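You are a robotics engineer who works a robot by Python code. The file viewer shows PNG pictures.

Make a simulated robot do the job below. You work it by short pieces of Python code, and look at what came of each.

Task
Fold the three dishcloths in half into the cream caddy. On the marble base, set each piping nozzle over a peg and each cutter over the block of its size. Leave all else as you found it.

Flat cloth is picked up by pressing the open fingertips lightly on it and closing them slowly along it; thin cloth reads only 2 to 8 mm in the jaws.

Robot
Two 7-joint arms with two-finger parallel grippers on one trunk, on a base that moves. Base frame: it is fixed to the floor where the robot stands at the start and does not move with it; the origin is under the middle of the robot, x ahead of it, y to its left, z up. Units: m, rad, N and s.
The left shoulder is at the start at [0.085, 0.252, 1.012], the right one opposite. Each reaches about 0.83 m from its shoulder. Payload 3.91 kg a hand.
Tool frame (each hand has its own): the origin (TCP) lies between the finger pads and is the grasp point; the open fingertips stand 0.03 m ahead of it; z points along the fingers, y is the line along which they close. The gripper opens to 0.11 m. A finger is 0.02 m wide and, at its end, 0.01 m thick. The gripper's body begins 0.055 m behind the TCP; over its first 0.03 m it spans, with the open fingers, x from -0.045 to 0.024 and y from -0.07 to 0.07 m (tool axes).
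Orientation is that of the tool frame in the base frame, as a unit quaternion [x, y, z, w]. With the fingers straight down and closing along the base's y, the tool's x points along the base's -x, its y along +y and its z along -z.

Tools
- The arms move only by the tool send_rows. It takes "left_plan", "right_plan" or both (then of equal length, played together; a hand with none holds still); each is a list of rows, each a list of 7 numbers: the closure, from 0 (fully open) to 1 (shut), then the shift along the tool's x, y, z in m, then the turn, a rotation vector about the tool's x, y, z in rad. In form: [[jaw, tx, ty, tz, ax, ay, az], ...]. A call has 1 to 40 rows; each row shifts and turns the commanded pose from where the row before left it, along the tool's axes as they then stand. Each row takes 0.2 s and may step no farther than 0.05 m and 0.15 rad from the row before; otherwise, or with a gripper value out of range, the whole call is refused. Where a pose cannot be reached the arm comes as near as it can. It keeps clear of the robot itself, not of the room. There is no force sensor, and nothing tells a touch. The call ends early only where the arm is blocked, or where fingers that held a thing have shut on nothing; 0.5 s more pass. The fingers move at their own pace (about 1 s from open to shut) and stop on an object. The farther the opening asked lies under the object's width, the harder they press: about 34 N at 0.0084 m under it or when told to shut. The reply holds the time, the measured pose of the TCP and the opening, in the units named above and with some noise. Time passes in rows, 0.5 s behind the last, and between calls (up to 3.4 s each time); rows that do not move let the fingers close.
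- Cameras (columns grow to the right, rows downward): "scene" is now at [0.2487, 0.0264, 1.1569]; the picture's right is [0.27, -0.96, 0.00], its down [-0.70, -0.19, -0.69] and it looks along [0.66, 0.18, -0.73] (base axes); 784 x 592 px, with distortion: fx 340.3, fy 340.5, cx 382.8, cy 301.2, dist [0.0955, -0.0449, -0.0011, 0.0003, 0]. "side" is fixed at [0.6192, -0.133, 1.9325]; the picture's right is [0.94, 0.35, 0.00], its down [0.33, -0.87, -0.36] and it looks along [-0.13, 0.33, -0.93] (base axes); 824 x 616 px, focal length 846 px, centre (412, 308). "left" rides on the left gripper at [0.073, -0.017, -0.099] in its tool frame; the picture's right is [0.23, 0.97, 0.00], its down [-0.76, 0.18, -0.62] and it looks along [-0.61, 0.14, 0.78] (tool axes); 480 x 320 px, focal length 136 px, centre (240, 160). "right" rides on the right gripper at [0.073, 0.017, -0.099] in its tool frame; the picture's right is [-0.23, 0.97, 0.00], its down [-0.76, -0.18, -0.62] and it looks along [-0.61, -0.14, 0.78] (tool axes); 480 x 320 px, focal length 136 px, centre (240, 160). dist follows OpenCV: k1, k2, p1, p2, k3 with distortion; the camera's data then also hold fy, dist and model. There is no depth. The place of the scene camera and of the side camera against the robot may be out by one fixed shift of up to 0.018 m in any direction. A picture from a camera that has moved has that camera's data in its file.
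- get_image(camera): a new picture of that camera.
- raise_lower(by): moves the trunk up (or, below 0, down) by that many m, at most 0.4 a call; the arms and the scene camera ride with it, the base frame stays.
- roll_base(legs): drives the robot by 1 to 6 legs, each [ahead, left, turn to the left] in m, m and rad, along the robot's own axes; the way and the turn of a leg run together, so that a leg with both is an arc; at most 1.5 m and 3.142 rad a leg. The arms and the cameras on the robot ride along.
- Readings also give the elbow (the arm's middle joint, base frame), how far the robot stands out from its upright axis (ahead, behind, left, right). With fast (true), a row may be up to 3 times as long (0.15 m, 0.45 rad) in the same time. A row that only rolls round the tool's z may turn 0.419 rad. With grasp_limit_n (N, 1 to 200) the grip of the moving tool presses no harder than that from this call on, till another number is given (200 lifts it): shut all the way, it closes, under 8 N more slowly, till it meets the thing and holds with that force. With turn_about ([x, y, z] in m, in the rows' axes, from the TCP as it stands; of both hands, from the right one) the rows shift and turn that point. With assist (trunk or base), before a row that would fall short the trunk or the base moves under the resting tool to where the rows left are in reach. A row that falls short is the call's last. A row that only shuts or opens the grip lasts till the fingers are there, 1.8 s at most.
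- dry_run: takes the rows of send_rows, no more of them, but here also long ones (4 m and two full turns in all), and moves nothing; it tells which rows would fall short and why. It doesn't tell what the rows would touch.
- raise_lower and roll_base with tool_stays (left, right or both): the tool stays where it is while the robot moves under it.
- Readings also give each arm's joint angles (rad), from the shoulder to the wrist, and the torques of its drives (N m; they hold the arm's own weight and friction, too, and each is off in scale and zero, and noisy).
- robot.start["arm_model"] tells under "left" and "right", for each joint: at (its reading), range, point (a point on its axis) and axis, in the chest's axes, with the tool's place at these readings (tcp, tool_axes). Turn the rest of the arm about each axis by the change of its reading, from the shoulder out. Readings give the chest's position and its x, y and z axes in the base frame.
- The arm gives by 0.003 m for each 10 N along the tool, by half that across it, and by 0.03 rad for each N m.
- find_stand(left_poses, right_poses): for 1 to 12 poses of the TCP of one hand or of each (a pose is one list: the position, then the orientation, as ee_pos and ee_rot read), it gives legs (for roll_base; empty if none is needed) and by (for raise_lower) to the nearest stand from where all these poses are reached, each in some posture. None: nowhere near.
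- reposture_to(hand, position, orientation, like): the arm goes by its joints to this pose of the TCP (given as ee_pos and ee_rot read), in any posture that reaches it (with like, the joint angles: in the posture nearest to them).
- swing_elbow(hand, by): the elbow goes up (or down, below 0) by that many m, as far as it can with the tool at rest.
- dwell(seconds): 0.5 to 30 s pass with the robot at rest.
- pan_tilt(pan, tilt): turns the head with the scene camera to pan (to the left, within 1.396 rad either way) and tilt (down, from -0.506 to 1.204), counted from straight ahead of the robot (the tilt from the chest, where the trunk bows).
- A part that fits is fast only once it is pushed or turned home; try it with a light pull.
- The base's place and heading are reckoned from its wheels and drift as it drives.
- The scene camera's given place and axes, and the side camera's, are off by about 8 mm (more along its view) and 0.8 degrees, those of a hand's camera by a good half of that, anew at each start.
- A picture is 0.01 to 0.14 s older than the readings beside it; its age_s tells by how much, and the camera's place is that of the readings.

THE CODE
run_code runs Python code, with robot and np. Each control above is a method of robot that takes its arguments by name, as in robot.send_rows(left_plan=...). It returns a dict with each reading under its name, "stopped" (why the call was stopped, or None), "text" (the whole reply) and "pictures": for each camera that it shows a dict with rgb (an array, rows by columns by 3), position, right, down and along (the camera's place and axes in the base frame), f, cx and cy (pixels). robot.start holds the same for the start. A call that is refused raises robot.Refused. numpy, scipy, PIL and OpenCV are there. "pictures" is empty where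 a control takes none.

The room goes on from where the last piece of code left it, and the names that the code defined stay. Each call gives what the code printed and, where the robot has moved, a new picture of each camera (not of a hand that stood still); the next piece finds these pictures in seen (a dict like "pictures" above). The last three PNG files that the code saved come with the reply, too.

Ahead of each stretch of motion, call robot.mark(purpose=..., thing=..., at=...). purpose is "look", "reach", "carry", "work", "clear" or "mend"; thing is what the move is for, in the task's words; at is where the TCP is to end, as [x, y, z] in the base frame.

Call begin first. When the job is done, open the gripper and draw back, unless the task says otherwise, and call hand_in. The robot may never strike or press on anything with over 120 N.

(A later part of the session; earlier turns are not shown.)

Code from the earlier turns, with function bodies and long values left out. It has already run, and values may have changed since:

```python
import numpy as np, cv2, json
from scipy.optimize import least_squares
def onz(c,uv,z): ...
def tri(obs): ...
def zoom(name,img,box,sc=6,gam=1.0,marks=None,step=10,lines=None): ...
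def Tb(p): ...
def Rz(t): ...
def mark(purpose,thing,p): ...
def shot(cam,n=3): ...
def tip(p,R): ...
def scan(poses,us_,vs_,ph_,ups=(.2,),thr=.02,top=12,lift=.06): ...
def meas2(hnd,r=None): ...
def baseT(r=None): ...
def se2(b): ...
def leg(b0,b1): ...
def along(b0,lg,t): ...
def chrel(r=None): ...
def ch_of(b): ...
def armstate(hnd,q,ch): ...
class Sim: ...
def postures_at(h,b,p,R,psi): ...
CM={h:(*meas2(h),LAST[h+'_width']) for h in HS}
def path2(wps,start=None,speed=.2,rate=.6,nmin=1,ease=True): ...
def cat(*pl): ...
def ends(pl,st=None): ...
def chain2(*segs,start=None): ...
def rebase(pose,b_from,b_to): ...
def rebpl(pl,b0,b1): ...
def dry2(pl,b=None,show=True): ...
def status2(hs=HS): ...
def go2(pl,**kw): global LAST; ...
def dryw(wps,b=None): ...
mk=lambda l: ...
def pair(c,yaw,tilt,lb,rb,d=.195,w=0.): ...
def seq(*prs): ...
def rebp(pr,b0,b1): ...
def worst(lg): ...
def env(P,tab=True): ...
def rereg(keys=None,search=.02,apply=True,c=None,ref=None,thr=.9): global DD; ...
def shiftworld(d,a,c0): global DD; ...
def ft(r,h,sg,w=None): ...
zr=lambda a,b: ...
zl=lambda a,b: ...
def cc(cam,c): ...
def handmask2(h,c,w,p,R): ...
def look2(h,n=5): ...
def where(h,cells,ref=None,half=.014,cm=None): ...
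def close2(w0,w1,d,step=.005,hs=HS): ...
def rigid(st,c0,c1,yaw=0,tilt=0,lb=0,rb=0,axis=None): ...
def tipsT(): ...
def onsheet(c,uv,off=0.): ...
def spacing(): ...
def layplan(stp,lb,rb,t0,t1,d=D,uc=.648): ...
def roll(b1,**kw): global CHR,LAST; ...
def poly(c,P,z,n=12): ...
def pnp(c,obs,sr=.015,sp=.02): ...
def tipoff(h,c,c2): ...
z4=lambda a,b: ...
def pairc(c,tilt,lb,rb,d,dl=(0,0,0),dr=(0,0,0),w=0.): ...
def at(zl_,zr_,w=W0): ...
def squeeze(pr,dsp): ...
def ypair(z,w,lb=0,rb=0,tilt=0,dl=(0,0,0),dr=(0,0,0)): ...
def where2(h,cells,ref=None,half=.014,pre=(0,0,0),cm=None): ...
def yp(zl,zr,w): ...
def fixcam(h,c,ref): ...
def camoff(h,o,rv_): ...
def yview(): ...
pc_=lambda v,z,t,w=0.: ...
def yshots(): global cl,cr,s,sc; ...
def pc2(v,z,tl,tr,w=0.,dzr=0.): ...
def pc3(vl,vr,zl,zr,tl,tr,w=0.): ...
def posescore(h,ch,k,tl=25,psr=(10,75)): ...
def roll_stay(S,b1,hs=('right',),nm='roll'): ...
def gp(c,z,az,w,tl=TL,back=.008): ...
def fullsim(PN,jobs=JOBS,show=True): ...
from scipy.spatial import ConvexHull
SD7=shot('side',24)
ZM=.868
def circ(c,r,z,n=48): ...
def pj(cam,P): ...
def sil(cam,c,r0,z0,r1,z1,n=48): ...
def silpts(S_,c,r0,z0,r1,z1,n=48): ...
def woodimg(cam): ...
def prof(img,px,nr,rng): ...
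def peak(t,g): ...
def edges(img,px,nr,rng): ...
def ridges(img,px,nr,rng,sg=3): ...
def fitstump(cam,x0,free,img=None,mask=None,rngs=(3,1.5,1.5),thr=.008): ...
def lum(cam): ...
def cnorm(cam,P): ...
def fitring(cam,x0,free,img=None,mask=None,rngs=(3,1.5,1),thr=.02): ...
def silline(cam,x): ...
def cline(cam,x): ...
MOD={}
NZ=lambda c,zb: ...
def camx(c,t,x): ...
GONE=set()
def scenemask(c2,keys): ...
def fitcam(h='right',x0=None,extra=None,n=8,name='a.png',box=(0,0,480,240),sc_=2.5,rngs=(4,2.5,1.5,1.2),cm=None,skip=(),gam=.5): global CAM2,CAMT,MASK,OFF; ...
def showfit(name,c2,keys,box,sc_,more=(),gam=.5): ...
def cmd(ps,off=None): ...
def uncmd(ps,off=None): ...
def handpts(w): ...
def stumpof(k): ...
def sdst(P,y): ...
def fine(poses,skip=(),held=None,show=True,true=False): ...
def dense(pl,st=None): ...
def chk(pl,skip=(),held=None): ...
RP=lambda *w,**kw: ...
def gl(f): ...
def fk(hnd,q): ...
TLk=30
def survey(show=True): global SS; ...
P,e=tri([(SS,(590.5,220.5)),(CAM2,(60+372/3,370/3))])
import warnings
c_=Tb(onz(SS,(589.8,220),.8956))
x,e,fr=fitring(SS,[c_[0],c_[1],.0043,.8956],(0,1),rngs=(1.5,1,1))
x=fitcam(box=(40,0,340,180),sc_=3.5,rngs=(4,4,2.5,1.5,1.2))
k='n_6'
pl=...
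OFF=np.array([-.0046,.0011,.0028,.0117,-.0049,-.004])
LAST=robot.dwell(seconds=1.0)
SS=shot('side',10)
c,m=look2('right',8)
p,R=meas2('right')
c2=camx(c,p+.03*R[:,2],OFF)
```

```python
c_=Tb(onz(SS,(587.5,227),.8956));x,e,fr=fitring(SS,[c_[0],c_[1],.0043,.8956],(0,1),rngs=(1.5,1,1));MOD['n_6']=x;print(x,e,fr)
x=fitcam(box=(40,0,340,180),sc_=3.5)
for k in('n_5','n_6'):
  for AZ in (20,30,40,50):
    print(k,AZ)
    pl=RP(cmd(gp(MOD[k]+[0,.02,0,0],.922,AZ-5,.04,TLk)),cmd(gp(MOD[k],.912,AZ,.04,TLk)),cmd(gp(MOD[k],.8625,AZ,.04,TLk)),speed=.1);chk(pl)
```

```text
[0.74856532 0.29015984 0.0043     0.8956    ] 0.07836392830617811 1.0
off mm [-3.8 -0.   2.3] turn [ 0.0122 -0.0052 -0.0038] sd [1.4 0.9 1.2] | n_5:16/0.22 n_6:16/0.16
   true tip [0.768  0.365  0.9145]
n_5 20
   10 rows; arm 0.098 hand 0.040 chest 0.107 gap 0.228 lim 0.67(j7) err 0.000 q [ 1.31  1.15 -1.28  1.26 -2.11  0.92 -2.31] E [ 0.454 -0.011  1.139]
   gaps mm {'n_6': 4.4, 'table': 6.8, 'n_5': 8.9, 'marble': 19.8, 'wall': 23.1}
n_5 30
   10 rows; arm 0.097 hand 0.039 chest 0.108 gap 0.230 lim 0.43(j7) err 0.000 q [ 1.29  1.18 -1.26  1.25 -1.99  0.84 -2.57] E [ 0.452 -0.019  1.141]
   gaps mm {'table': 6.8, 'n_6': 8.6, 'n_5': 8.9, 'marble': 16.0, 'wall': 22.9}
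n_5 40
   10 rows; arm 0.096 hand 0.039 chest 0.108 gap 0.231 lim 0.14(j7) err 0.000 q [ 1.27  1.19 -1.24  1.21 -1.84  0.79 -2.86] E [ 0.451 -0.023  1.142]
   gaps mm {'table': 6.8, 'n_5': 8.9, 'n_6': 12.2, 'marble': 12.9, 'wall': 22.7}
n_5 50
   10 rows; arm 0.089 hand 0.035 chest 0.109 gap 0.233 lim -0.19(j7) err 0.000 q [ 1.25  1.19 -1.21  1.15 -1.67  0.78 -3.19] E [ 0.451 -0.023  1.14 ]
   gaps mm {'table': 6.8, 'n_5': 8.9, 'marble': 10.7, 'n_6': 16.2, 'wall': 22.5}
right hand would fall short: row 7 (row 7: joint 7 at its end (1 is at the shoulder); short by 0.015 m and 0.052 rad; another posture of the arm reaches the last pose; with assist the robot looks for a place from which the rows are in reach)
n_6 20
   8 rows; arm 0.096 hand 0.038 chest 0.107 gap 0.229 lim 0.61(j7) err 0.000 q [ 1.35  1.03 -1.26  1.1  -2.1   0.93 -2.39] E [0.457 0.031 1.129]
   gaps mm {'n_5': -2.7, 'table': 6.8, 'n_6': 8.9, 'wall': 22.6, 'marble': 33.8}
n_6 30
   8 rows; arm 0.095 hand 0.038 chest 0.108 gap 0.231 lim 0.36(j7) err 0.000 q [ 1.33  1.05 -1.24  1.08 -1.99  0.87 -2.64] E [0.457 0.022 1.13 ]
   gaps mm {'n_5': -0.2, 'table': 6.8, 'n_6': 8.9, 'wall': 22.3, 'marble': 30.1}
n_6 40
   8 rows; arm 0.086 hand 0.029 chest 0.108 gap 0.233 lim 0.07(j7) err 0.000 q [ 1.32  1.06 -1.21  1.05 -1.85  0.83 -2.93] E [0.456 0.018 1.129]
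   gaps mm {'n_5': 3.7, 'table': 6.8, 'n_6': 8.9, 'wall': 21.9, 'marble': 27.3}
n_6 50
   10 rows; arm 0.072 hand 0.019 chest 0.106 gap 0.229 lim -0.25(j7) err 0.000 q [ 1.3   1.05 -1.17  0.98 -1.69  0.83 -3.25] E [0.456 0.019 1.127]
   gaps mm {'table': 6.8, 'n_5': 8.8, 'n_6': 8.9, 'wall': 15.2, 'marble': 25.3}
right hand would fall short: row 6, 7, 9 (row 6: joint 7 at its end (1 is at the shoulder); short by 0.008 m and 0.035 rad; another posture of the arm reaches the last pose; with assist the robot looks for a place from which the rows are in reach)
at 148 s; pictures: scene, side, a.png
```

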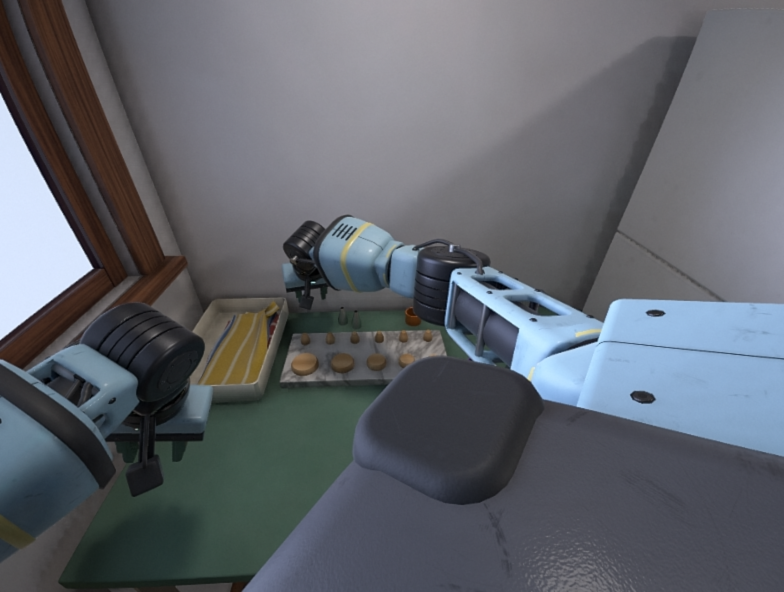

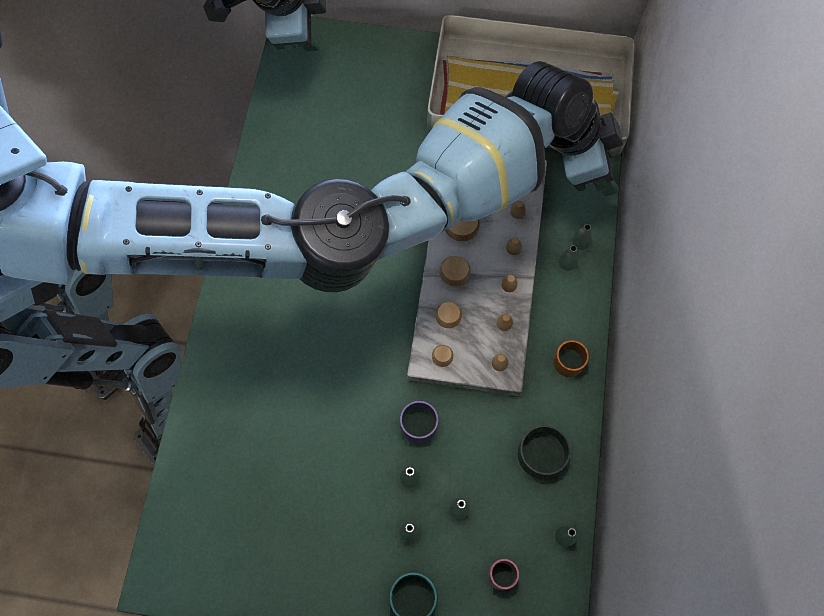

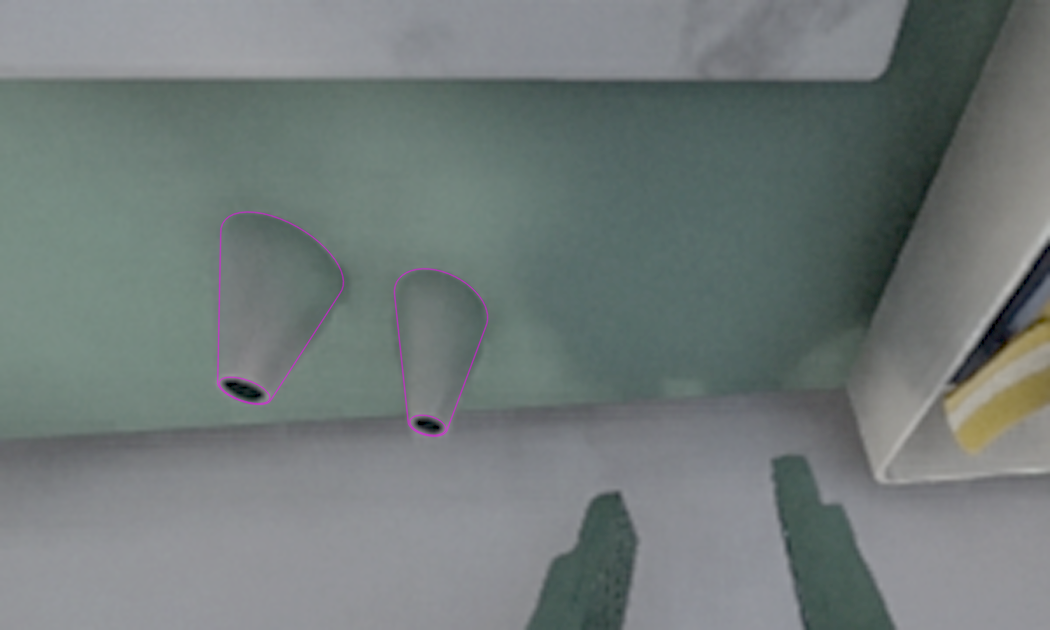

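```python
k='n_5';AZ=32
pl=RP(cmd(gp(MOD[k]+[0.005,.04,0,0],.921,AZ-7,.04,TLk)),cmd(gp(MOD[k],.910,AZ,.04,TLk)),speed=.13)
pd=RP(cmd(gp(MOD[k],.8625,AZ,.04,TLk)),start=ends(pl),speed=.08)
ok,D=chk(cat(pl,pd));assert ok and min(D.values())>.004
mark('reach','piping nozzle',pd['right'][-1][0]);go2(pl)
x=fitcam(box=(100,0,400,200),sc_=3.5)
```

```text
10 rows; arm 0.097 hand 0.040 chest 0.109 gap 0.232 lim 0.37(j7) err 0.000 q [ 1.28  1.18 -1.26  1.24 -1.96  0.83 -2.62] E [ 0.452 -0.02   1.141]
   gaps mm {'table': 6.8, 'n_5': 8.9, 'n_6': 9.2, 'marble': 15.3, 'wall': 22.9}
t 150.0 stopped None base [-0.081  0.186 51.862] chest z 1.2233
  right p [0.7262 0.2503 0.9339] err [-0.8  0.2  0.1] [-0.001 -0.006  0.003] w 0.0411 q [1.347, 1.232, -1.227, 1.323, -1.958, 0.929, -2.627] E [ 0.453 -0.032  1.159]
off mm [-3.3  0.6  2.2] turn [ 0.0131  0.0026 -0.0043] sd [0.1 0.1 0.2] | p_3:41/0.80 p_4:78/0.67 p_5:79/0.80 p_6:79/0.39 c_or:72/0.19 n_5:16/0.86
   true tip [0.7356 0.2586 0.91  ]
at 150 s; pictures: scene, right, side, a.png
```

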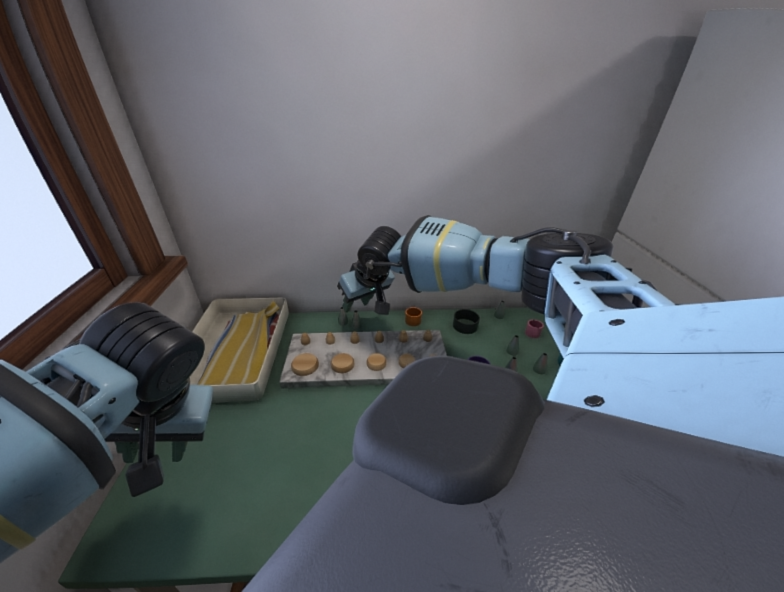

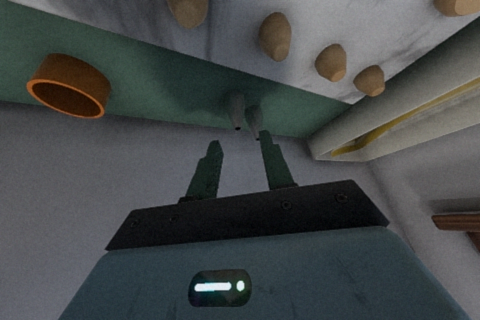

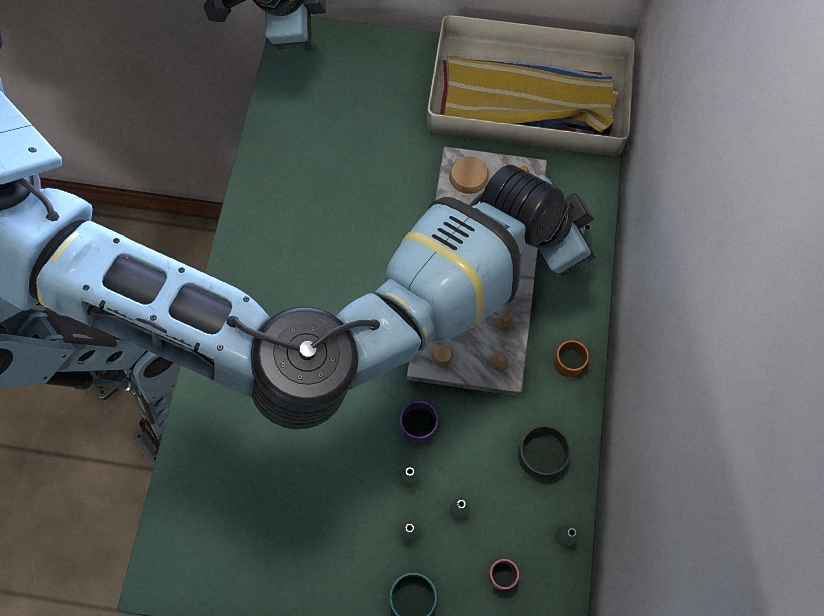

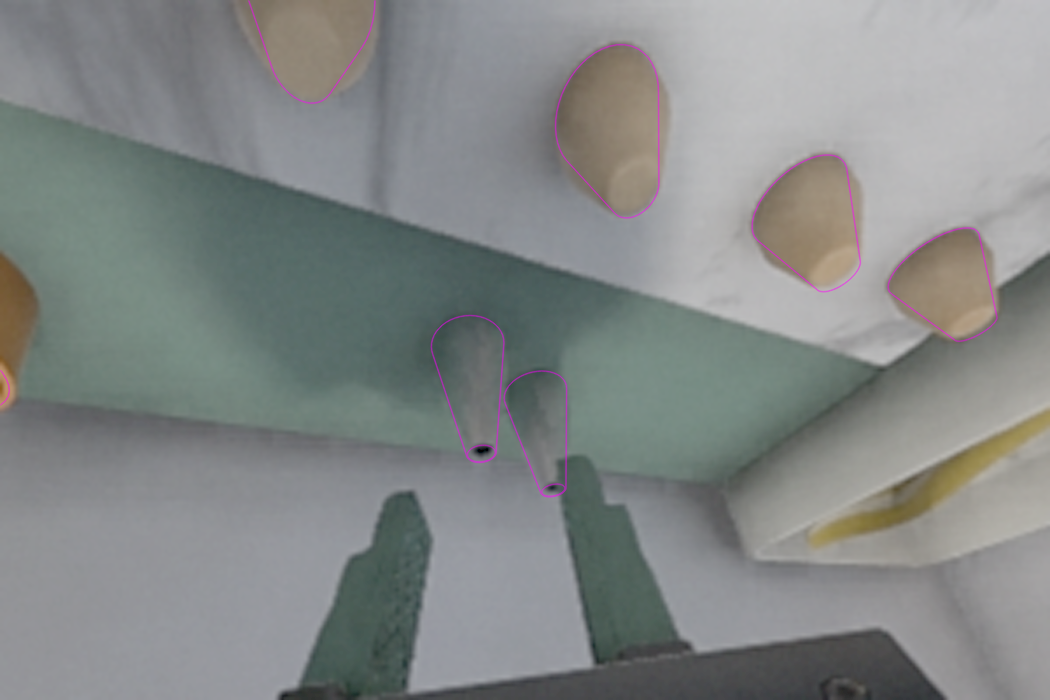

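```python
def hold(w,n=1): p,R,_=CM['right'];return {'right':[(p,R,w)]*n}
pd=RP(cmd(gp(MOD[k],.8625,AZ,.04,TLk)),speed=.07)
ok,D=chk(pd);assert ok and min(D.values())>.004
go2(pd)
x=fitcam(box=(150,60,350,200),sc_=5,name='b.png')
go2(hold(0.),grasp_limit_n=12)
c,m=look2('right',8);p,R=meas2('right');c2=camx(c,p+.03*R[:,2],OFF);showfit('a.png',c2,['n_5','n_6'],(170,80,310,200),7)
```

```text
5 rows; arm 0.101 hand 0.054 chest 0.131 gap 0.308 lim 0.38(j7) err 0.000 q [ 1.28  1.19 -1.25  1.25 -1.98  0.82 -2.61] E [ 0.452 -0.022  1.141]
   gaps mm {'table': 6.8, 'n_5': 8.9, 'n_6': 9.2, 'marble': 15.3, 'p_4': 30.4}
t 151.3 stopped None base [-0.081  0.186 51.862] chest z 1.2232
  right p [0.726  0.2505 0.8861] err [-0.2  0.9 -0.3] [-0.001  0.004  0.002] w 0.0411 q [1.276, 1.182, -1.246, 1.248, -1.976, 0.827, -2.621] E [ 0.451 -0.02   1.141]
off mm [-3.2  0.7  2.9] turn [0.0192 0.0094 0.0007] sd [0.1 0.1 0.2] | p_4:89/0.88 p_5:76/0.68 p_6:70/0.50 c_or:57/0.14
   true tip [0.7355 0.2588 0.8629]
t 153.1 stopped None base [-0.081  0.186 51.862] chest z 1.2233
  right p [0.726  0.2501 0.8861] err [-0.3  0.5 -0.3] [-0.001  0.004  0.002] w 0.024 q [1.274, 1.182, -1.246, 1.248, -1.976, 0.827, -2.621] E [ 0.451 -0.021  1.141]
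at 153 s; pictures: scene, right, side, b.png, a.png
```

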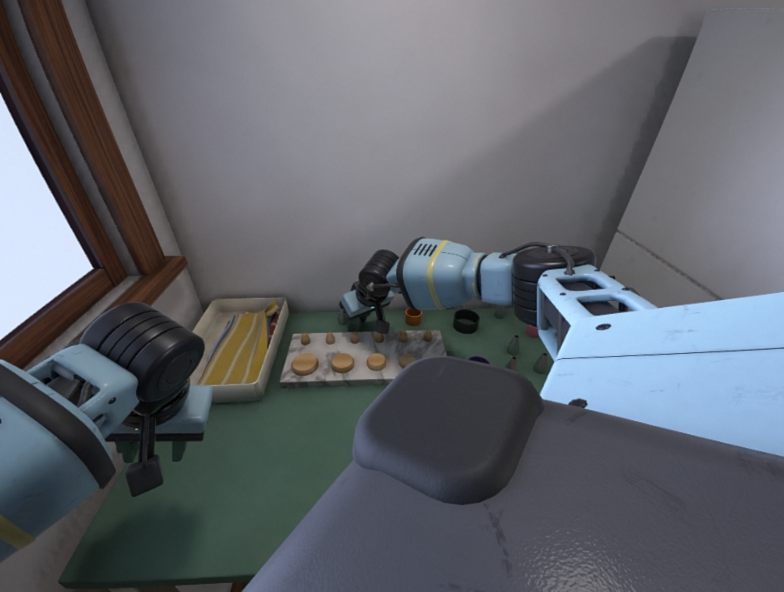

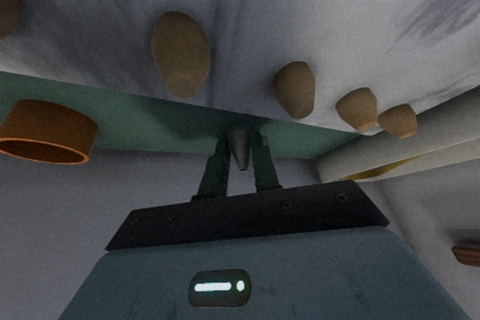

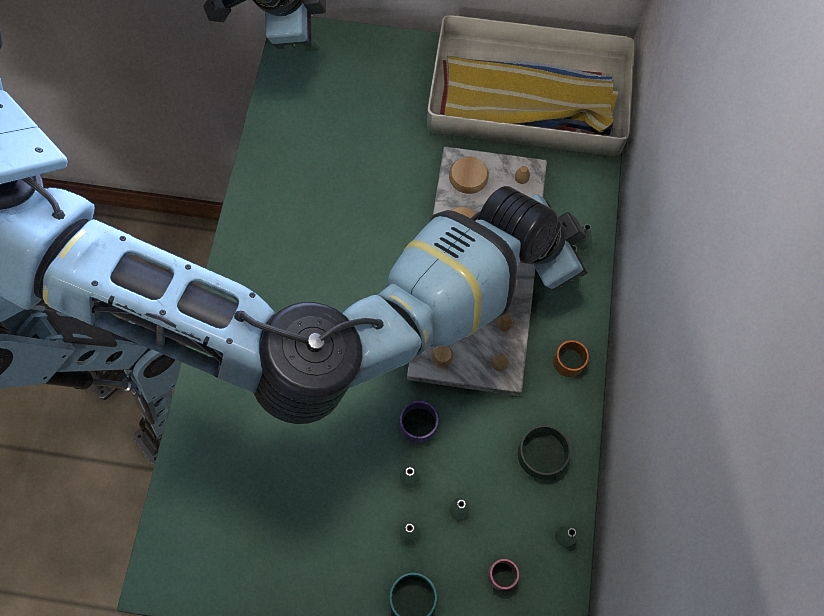

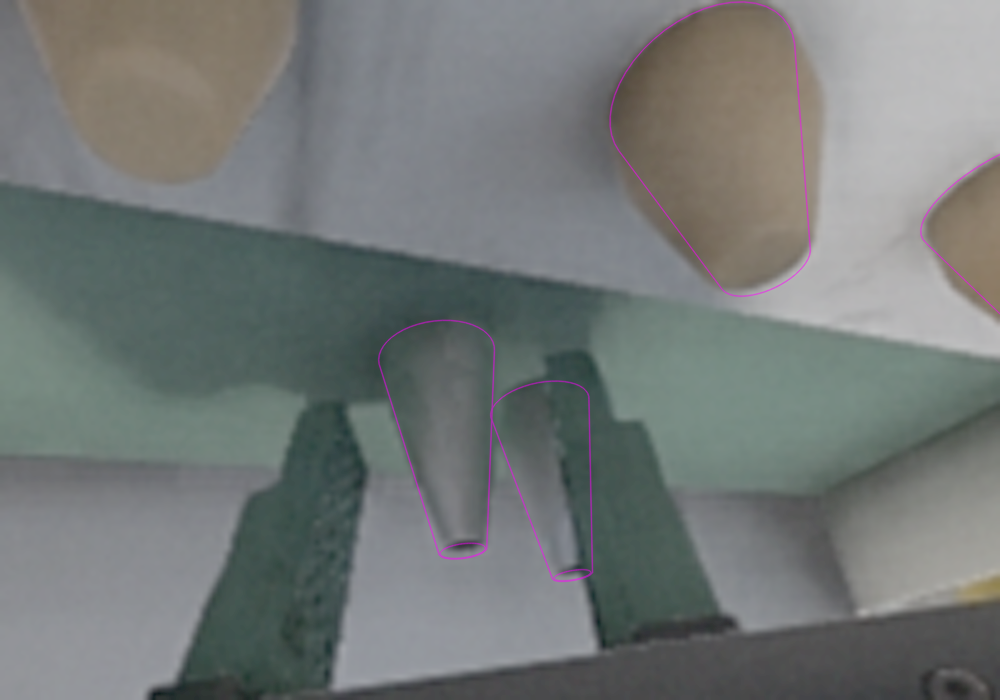

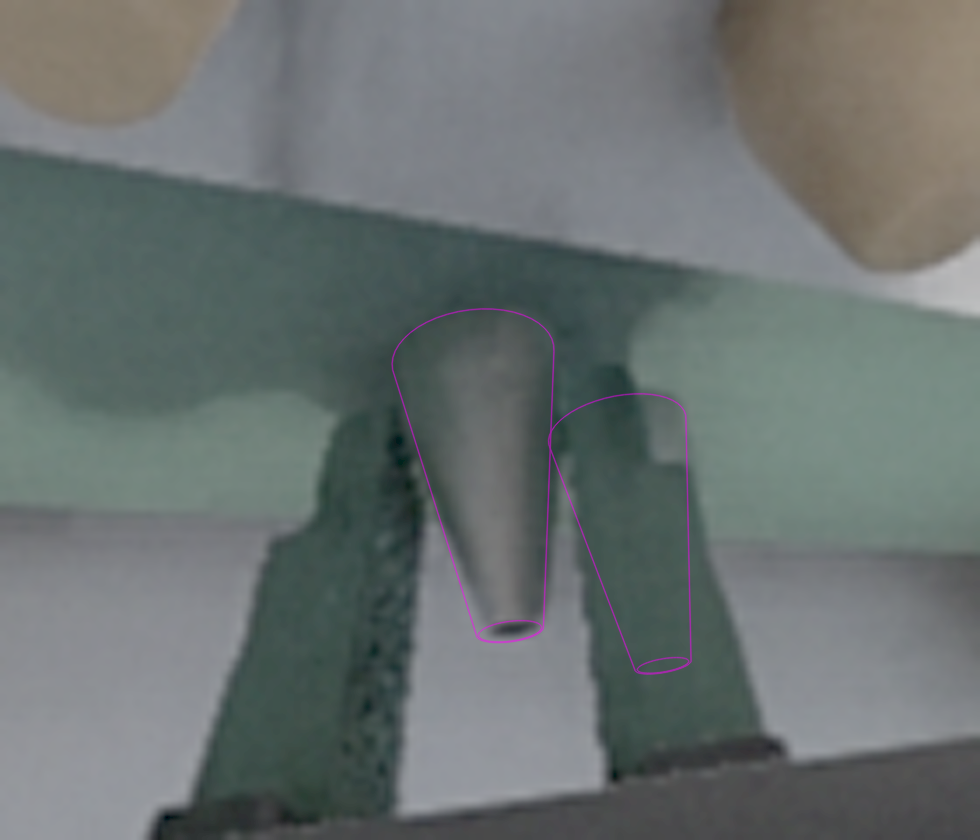

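```python
PEG=dict(r0=.0102,rm=.0092,zm=.881,r1=.0043,z1=.8925)
def ringpts(c,r0,z0,r1,z1,n=48):
    if r1<.006 and r0<.0115: return np.r_[circ(c,PEG['r0'],z0,n),circ(c,PEG['rm'],PEG['zm'],n),circ(c,PEG['r1'],PEG['z1'],n)]
    return np.r_[circ(c,r0,z0,n),circ(c,r1,z1,n)]
def sil(cam,c,r0,z0,r1,z1,n=48):
    A=ringpts(c,r0,z0,r1,z1,n);px=pj(cam,A);v=ConvexHull(px).vertices;out=[]
    for i,j in zip(v,np.roll(v,-1)):
        L=np.linalg.norm(px[j]-px[i]);m=max(1,int(L/1.5));d=(px[j]-px[i])/L
        for k in range(m): out.append((i,j,(k+.5)/m,d[1],-d[0]))
    return np.array(out)
def silpts(S_,c,r0,z0,r1,z1,n=48):
    A=ringpts(c,r0,z0,r1,z1,n);i,j=S_[:,0].astype(int),S_[:,1].astype(int);return A[i]*(1-S_[:,2:3])+A[j]*S_[:,2:3]
def silline(cam,x):
    px=pj(cam,ringpts(x,*x[2:]));v=ConvexHull(px).vertices;return px[np.r_[v,v[0]]]
cm=look2('right',16);c=cm[0];p,R=meas2('right');t=p+.03*R[:,2];W=woodimg(c);xx=OFF.copy()
for it in range(4):
    c2=camx(c,t,xx);D_=[]
    for k_ in('p_3','p_4','p_5'):
        y=MOD[k_];S_=sil(c2,y[:2],*y[2:]);px=pj(c2,silpts(S_,y[:2],*y[2:]));d,g=edges(W,px,S_[:,3:],3);ok=(g>.006)&(px.min(1)>4);D_.append((y,S_[ok],(px+S_[:,3:]*d[:,None])[ok]))
    def f(z):
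        PEG.update(zip(PEG,z[:5]*1e-3));c3=camx(c,t,z[5:]*1e-3)
        return np.r_[np.concatenate([((pj(c3,silpts(S_,y[:2],*y[2:]))-tg)*S_[:,3:]).sum(1) for y,S_,tg in D_]),(z[5:]*1e-3-OFF)/[.002,.002,.0005,.003,.003,.003]]
    so=least_squares(f,np.r_[list(PEG.values()),xx]*1e3,loss='soft_l1',f_scale=.5);f(so.x);xx=so.x[5:]*1e-3
print(so.x.round(1),np.median(np.abs(so.fun)))
for i in range(6):
    k_='p_%d'%(i+1);x,e,fr=fitstump(SD7,MOD[k_],(0,1));print(k_,((x-MOD[k_])[:2]*1e3).round(1),round(e,2));MOD[k_]=x
GONE={'n_5'}
x=fitcam(cm=cm,box=(100,0,440,200),sc_=3)
```

```text
[ 1.020e+01  1.040e+01  8.764e+02  4.900e+00  8.909e+02 -2.500e+00
  1.400e+00  2.000e+00  2.220e+01 -1.400e+00 -1.000e-01] 0.2658838783523218
p_1 [-0.1 -0.6] 0.13
p_2 [-0.  -0.2] 0.17
p_3 [ 0.  -0.1] 0.15
p_4 [-0.  0.] 0.12
p_5 [0. 0.] 0.22
p_6 [0. 0.] 0.16
off mm [-2.9  0.7  1.8] turn [ 0.0139  0.0062 -0.0046] sd [0.1 0.2 0.2] | p_4:96/0.11 p_5:85/0.19 p_6:77/0.22 c_or:57/0.15
   true tip [0.7357 0.2584 0.8618]
at 153 s; pictures: a.png
```

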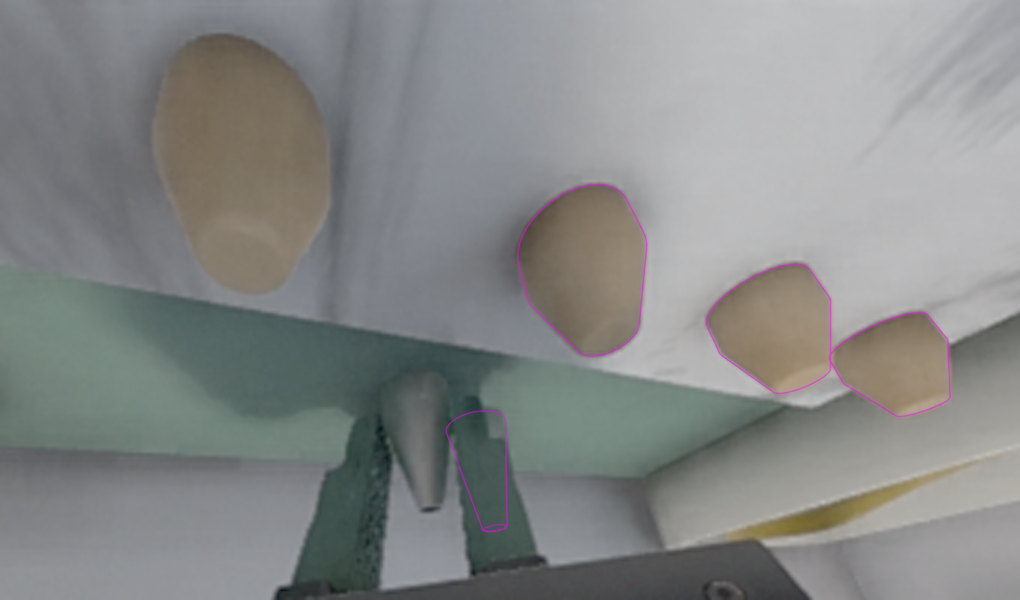

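```python
ZT=.8505
def truepose(): p,R=meas2('right');return uncmd((p,R,CM['right'][2]))
def grip(k,az):
    global HELD
    p,R,_=uncmd((CM['right'][0],CM['right'][1],0));pm,Rm,_=truepose();y=stumpof(k);c=np.r_[y[:2],ZT]
    P=np.r_[circ(y,y[2],ZT,24),circ(y,y[4],y[5],24),circ(y,y[2],ZT+.012,24)]
    loc=R.T@(c-pm);HELD=dict(k=k,az=az,R=R,c=loc,pts=(P-pm)@R,h=y[5]-ZT,y=MOD[k].copy());GONE.add(k);print('   in hand mm',(loc*1e3).round(1))
def hp(c,zb,az,w=0.):
    R=Rz(np.radians(az-HELD['az']))@HELD['R'];return (np.r_[c[:2],zb]-R@HELD['c'],R,w)
def heldnow():
    p,R,_=truepose();R=uncmd(CM['right'])[1];return p+R@HELD['c']
def heldmask():
    c=cc('right',robot.get_image(camera='right')['pictures']['right']);p,R=meas2('right');m=np.zeros((320,480),np.uint8)
    cv2.fillConvexPoly(m,cv2.convexHull(pj(c,p+HELD['pts']@R.T).astype(np.int32)),1);return cv2.dilate(m,np.ones((7,7),np.uint8))>0
def seeheld(box,sc_,keys,name='a.png',apply=True):
    """after fitcam: where the held thing's top rim really is"""
    b=heldnow();y=HELD['y'].copy();y[:2]=b[:2];y[3]=b[2]+y[3]-ZT;k=HELD['k'];p,R=meas2('right')
    m=handmask2('right',CAMT,LAST['right_width'],p,R) if k[0]=='c' else None
    x,e,fr=fitring(CAM2,y,(0,1),mask=m,rngs=(1.5,1,1) if k[0]=='n' else (3,1.5,1),thr=.015)
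    print('   held base',b.round(4),'rim seen off by mm',((x-y)[:2]*1e3).round(1),'res %.2f frac %.2f'%(e,fr))
    st=np.array(NZ(y,b[2])) if k[0]=='n' else np.array([x[0],x[1],y[2]+.001,b[2],y[2]+.001,y[3]])
    showfit(name,CAM2,keys,box,sc_,more=[silline(CAM2,st),cline(CAM2,x)]);return b,x,y
grip('n_5',AZ);tg='p_6';AZ2=12;c=MOD['n_5']
pl=RP(cmd(hp(c,.875,AZ)),cmd(hp(c+[-.012,.012,0,0],.913,AZ-3)),cmd(hp(MOD[tg]+[.012,-.02,0,0,0,0],.912,AZ2+3)),cmd(hp(MOD[tg],.899,AZ2)),speed=.14)
pd=RP(cmd(hp(MOD[tg],ZM+.001,AZ2)),start=ends(pl),speed=.05)
for q_ in (pl,pd):
    for i,ps in enumerate(q_['right']): q_['right'][i]=(ps[0],ps[1],0.)
def wfix(pl,w): return {'right':[(p,R,w) for p,R,_ in pl['right']]}
def chkh(pl,skip=(),w=None):
    S_=CM['right'];w=w or LAST['right_width'];CM['right']=(S_[0],S_[1],w)
    try: return chk(wfix(pl,w),skip,HELD['pts'])
    finally: CM['right']=S_
ok,D=chkh(pl);chkh(cat(pl,pd),skip=(tg,))
assert ok and min(v for k_,v in D.items() if k_!='table')>.004
mark('carry','piping nozzle',pd['right'][-1][0]);go2(pl)
x=fitcam(extra=heldmask(),name=None);b,x,y=seeheld((130,30,350,200),4.5,['p_5','p_6'])
```

```text
in hand mm [ 9.4 -0.5 37.7]
   8 rows; arm 0.113 hand 0.055 chest 0.116 gap 0.154 lim 0.39(j7) err 0.000 q [ 1.42  0.96 -1.25  1.44 -2.31  1.29 -1.91] E [0.46  0.057 1.132]
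   gaps mm {'table': 5.4, 'n_6': 9.8, 'p_6': 9.9, 'marble': 21.7, 'p_5': 22.9}
   13 rows; arm 0.113 hand 0.055 chest 0.115 gap 0.154 lim 0.39(j7) err 0.000 q [ 1.37  0.93 -1.27  1.4  -2.34  1.24 -1.9 ] E [0.456 0.061 1.121]
   gaps mm {'marble': 1.0, 'table': 5.4, 'n_6': 9.8, 'p_5': 22.5, 'caddy': 33.7}
t 155.1 stopped None base [-0.081  0.186 51.862] chest z 1.2232
  right p [0.6468 0.3675 0.9346] err [-0.3  0.3  0.1] [ 0.004 -0.001 -0.   ] w 0.0238 q [1.403, 0.955, -1.232, 1.438, -2.32, 1.297, -1.915] E [0.458 0.057 1.131]
off mm [-2.2 -2.1 -0.4] turn [ 0.0135  0.0421 -0.0047] sd [0.2 0.1 0.3] | b_4:142/0.48 b_5:114/0.21 p_2:77/0.34 p_3:74/0.39 p_4:70/0.46 p_5:67/0.25 p_6:38/0.40 c_or:53/1.53
   true tip [0.6593 0.3685 0.9083]
   held base [0.6547 0.367  0.8971] rim seen off by mm [-2.3  0.7] res 0.30 frac 0.92
at 155 s; pictures: scene, right, side, a.png
```

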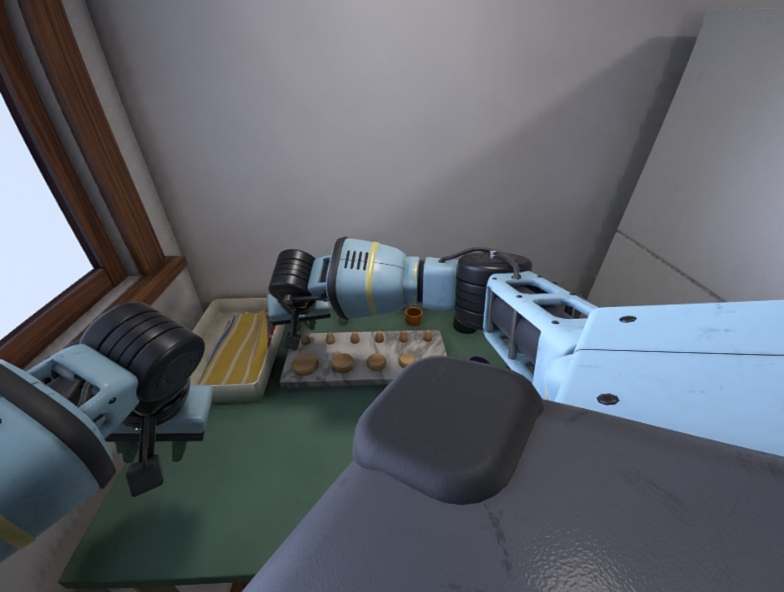

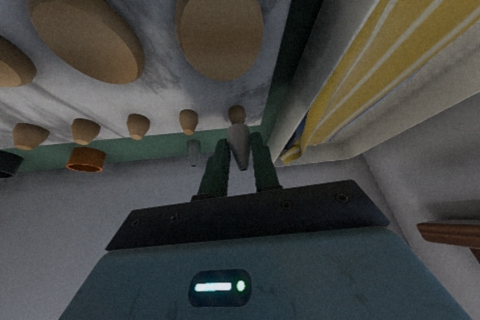

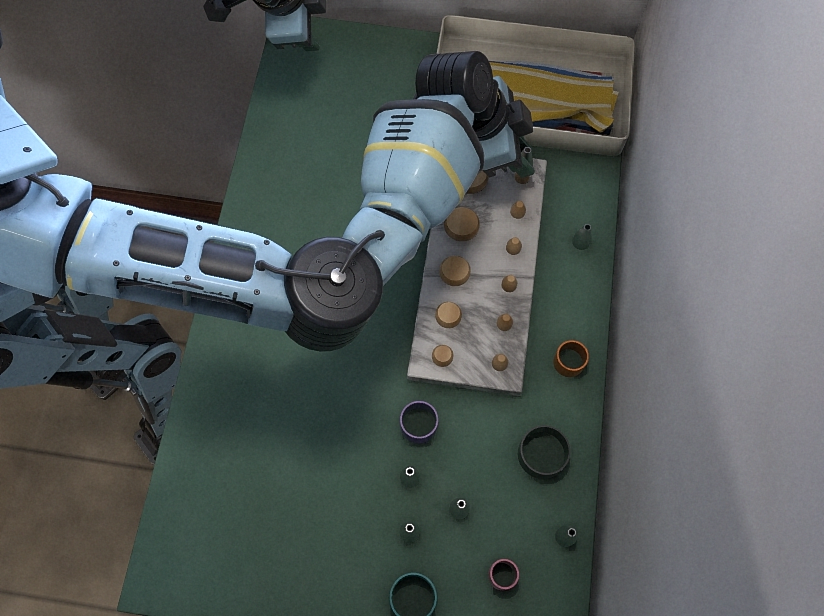

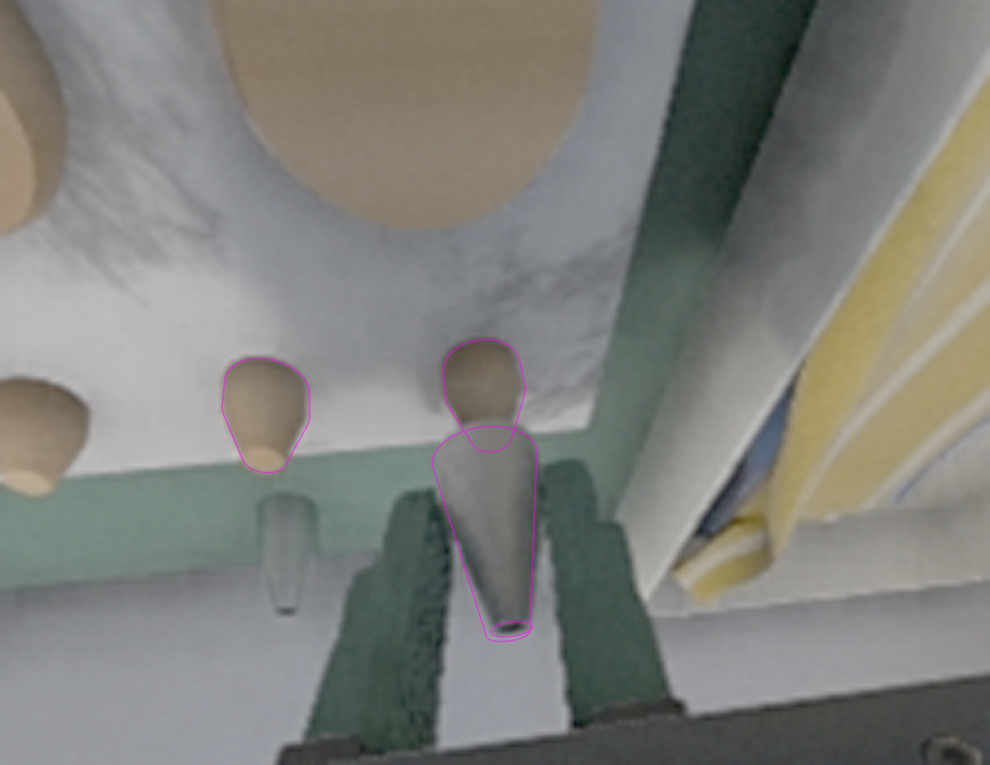

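```python
BLK=dict(d0=0.,dm=0.,zm=.874,d1=-.0017,z1=.8814)
def ringpts(c,r0,z0,r1,z1,n=48):
    if r1<.006 and r0<.0115: return np.r_[circ(c,PEG['r0'],z0,n),circ(c,PEG['rm'],PEG['zm'],n),circ(c,PEG['r1'],PEG['z1'],n)]
    if abs(r0-r1-.0017)<1e-6: return np.r_[circ(c,r0+BLK['d0'],z0,n),circ(c,r0+BLK['dm'],BLK['zm'],n),circ(c,r0+BLK['d1'],BLK['z1'],n)]
    return np.r_[circ(c,r0,z0,n),circ(c,r1,z1,n)]
OFF0=np.array([-.0029,.0007,.0018,.0139,.0062,-.0046]);hm=heldmask();cm=look2('right',16)
x=fitcam(x0=OFF0,extra=hm,cm=cm,skip=['b_%d'%i for i in range(1,6)],name=None)
showfit('a.png',CAM2,['b_3','b_4','b_5','p_2','p_3','p_4','p_5','p_6','c_or','n_6'],(0,0,300,190),3.7)
zoom('b.png',CAM2['rgb'],(0,0,300,120),4,.7)
```

```text
off mm [-4.6 -1.3  0.2] turn [ 0.0152 -0.0042 -0.0024] sd [0.4 0.2 0.4] | p_2:77/0.21 p_3:74/0.24 p_4:70/0.32 p_5:69/0.23 p_6:38/0.32 c_or:72/0.22
   true tip [0.6569 0.3693 0.9089]
at 155 s; pictures: a.png, b.png
```

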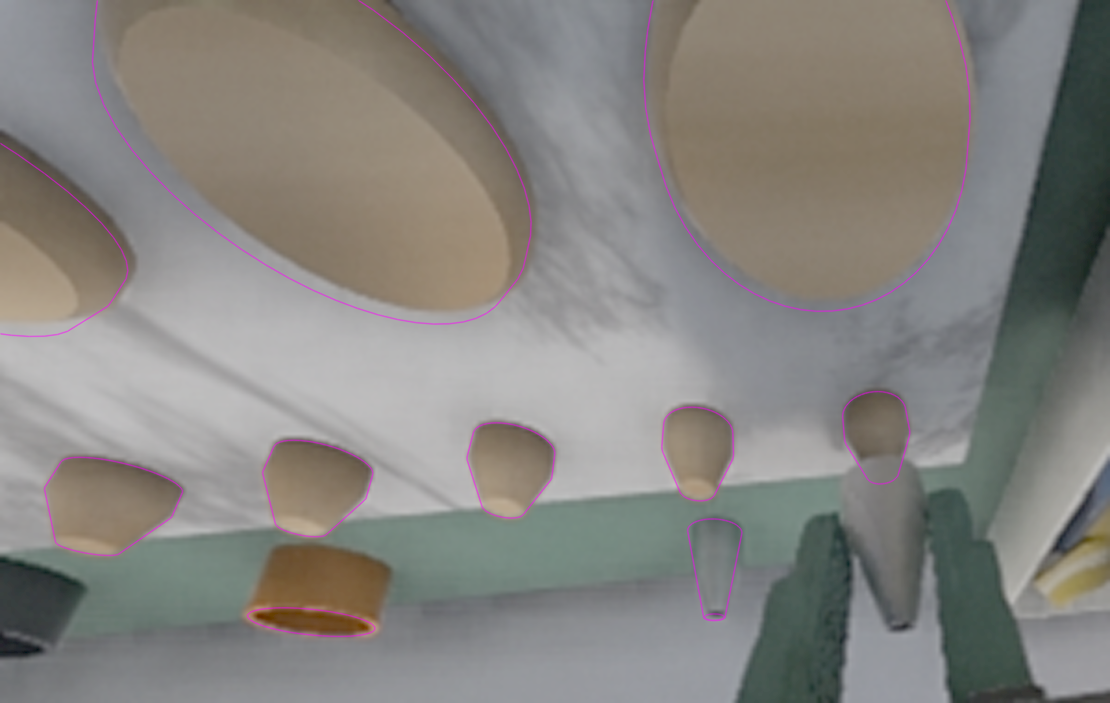

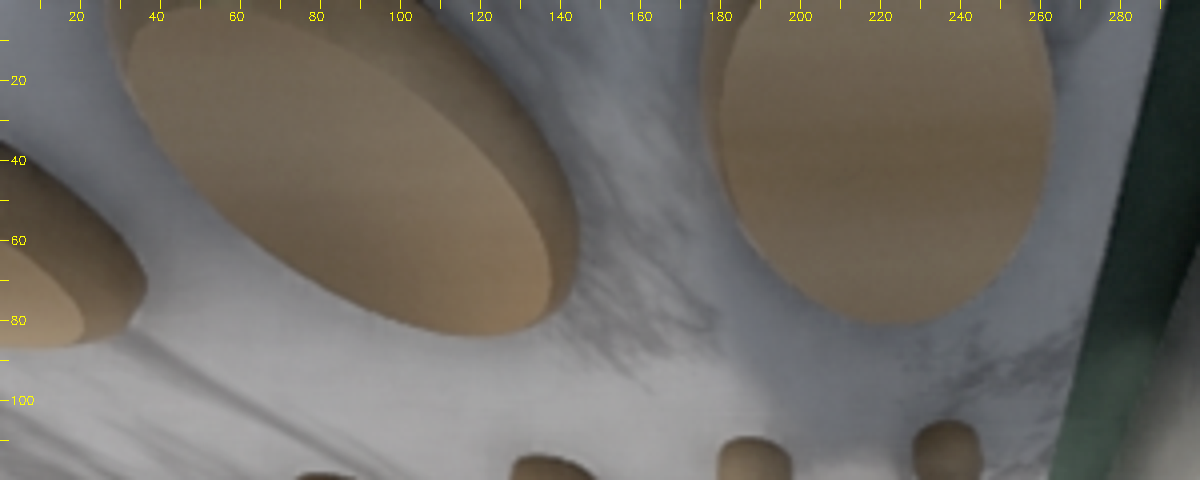

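```python
VW=[]
def keep(nm): p,R=meas2('right');VW.append(dict(nm=nm,c=CAMT,t=p+.03*R[:,2],x=OFF.copy(),m=MASK.copy(),gone=set(GONE),mod={k:v.copy() for k,v in MOD.items()}))
keep('p6 hover');BL=['b_%d'%i for i in range(1,6)]
b,x,y=seeheld((130,30,350,200),4.5,['p_5','p_6'],name='b.png')
pd=RP(cmd(hp(MOD[tg],.895,AZ2)),cmd(hp(MOD[tg],ZM+.0012,AZ2)),speed=.05)
ok,D=chkh(pd,skip=(tg,));assert ok
go2(pd)
x=fitcam(extra=heldmask(),name=None,skip=BL+[tg]);keep('p6 down');b,x,y=seeheld((150,60,330,200),5.5,['p_5','p_4'])
```

```text
held base [0.6529 0.3678 0.8975] rim seen off by mm [-4.   0.6] res 0.20 frac 0.83
   4 rows; arm 0.122 hand 0.143 chest 0.114 gap 0.156 lim 0.53(j5) err 0.000 q [ 1.37  0.92 -1.25  1.38 -2.33  1.25 -1.92] E [0.456 0.064 1.12 ]
   gaps mm {'marble': 1.2, 'table': 18.7, 'p_5': 22.7, 'caddy': 33.8, 'b_5': 35.7}
t 156.3 stopped None base [-0.081  0.186 51.862] chest z 1.2233
  right p [0.649  0.3696 0.9067] err [0.  0.4 0.3] [-0.004 -0.001  0.004] w 0.0238 q [1.372, 0.922, -1.248, 1.375, -2.334, 1.246, -1.92] E [0.456 0.064 1.12 ]
off mm [-3.7 -1.1 -0.2] turn [ 0.0145 -0.0044 -0.003 ] sd [0.6 0.3 0.4] | p_2:42/0.18 p_3:58/0.23 p_4:75/0.29 p_5:73/0.24 c_or:72/0.20
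   true tip [0.6598 0.3713 0.8804]
   held base [0.6557 0.3699 0.869 ] rim seen off by mm [-4.2  0.8] res 0.40 frac 0.97
at 156 s; pictures: scene, right, side, b.png, a.png
```

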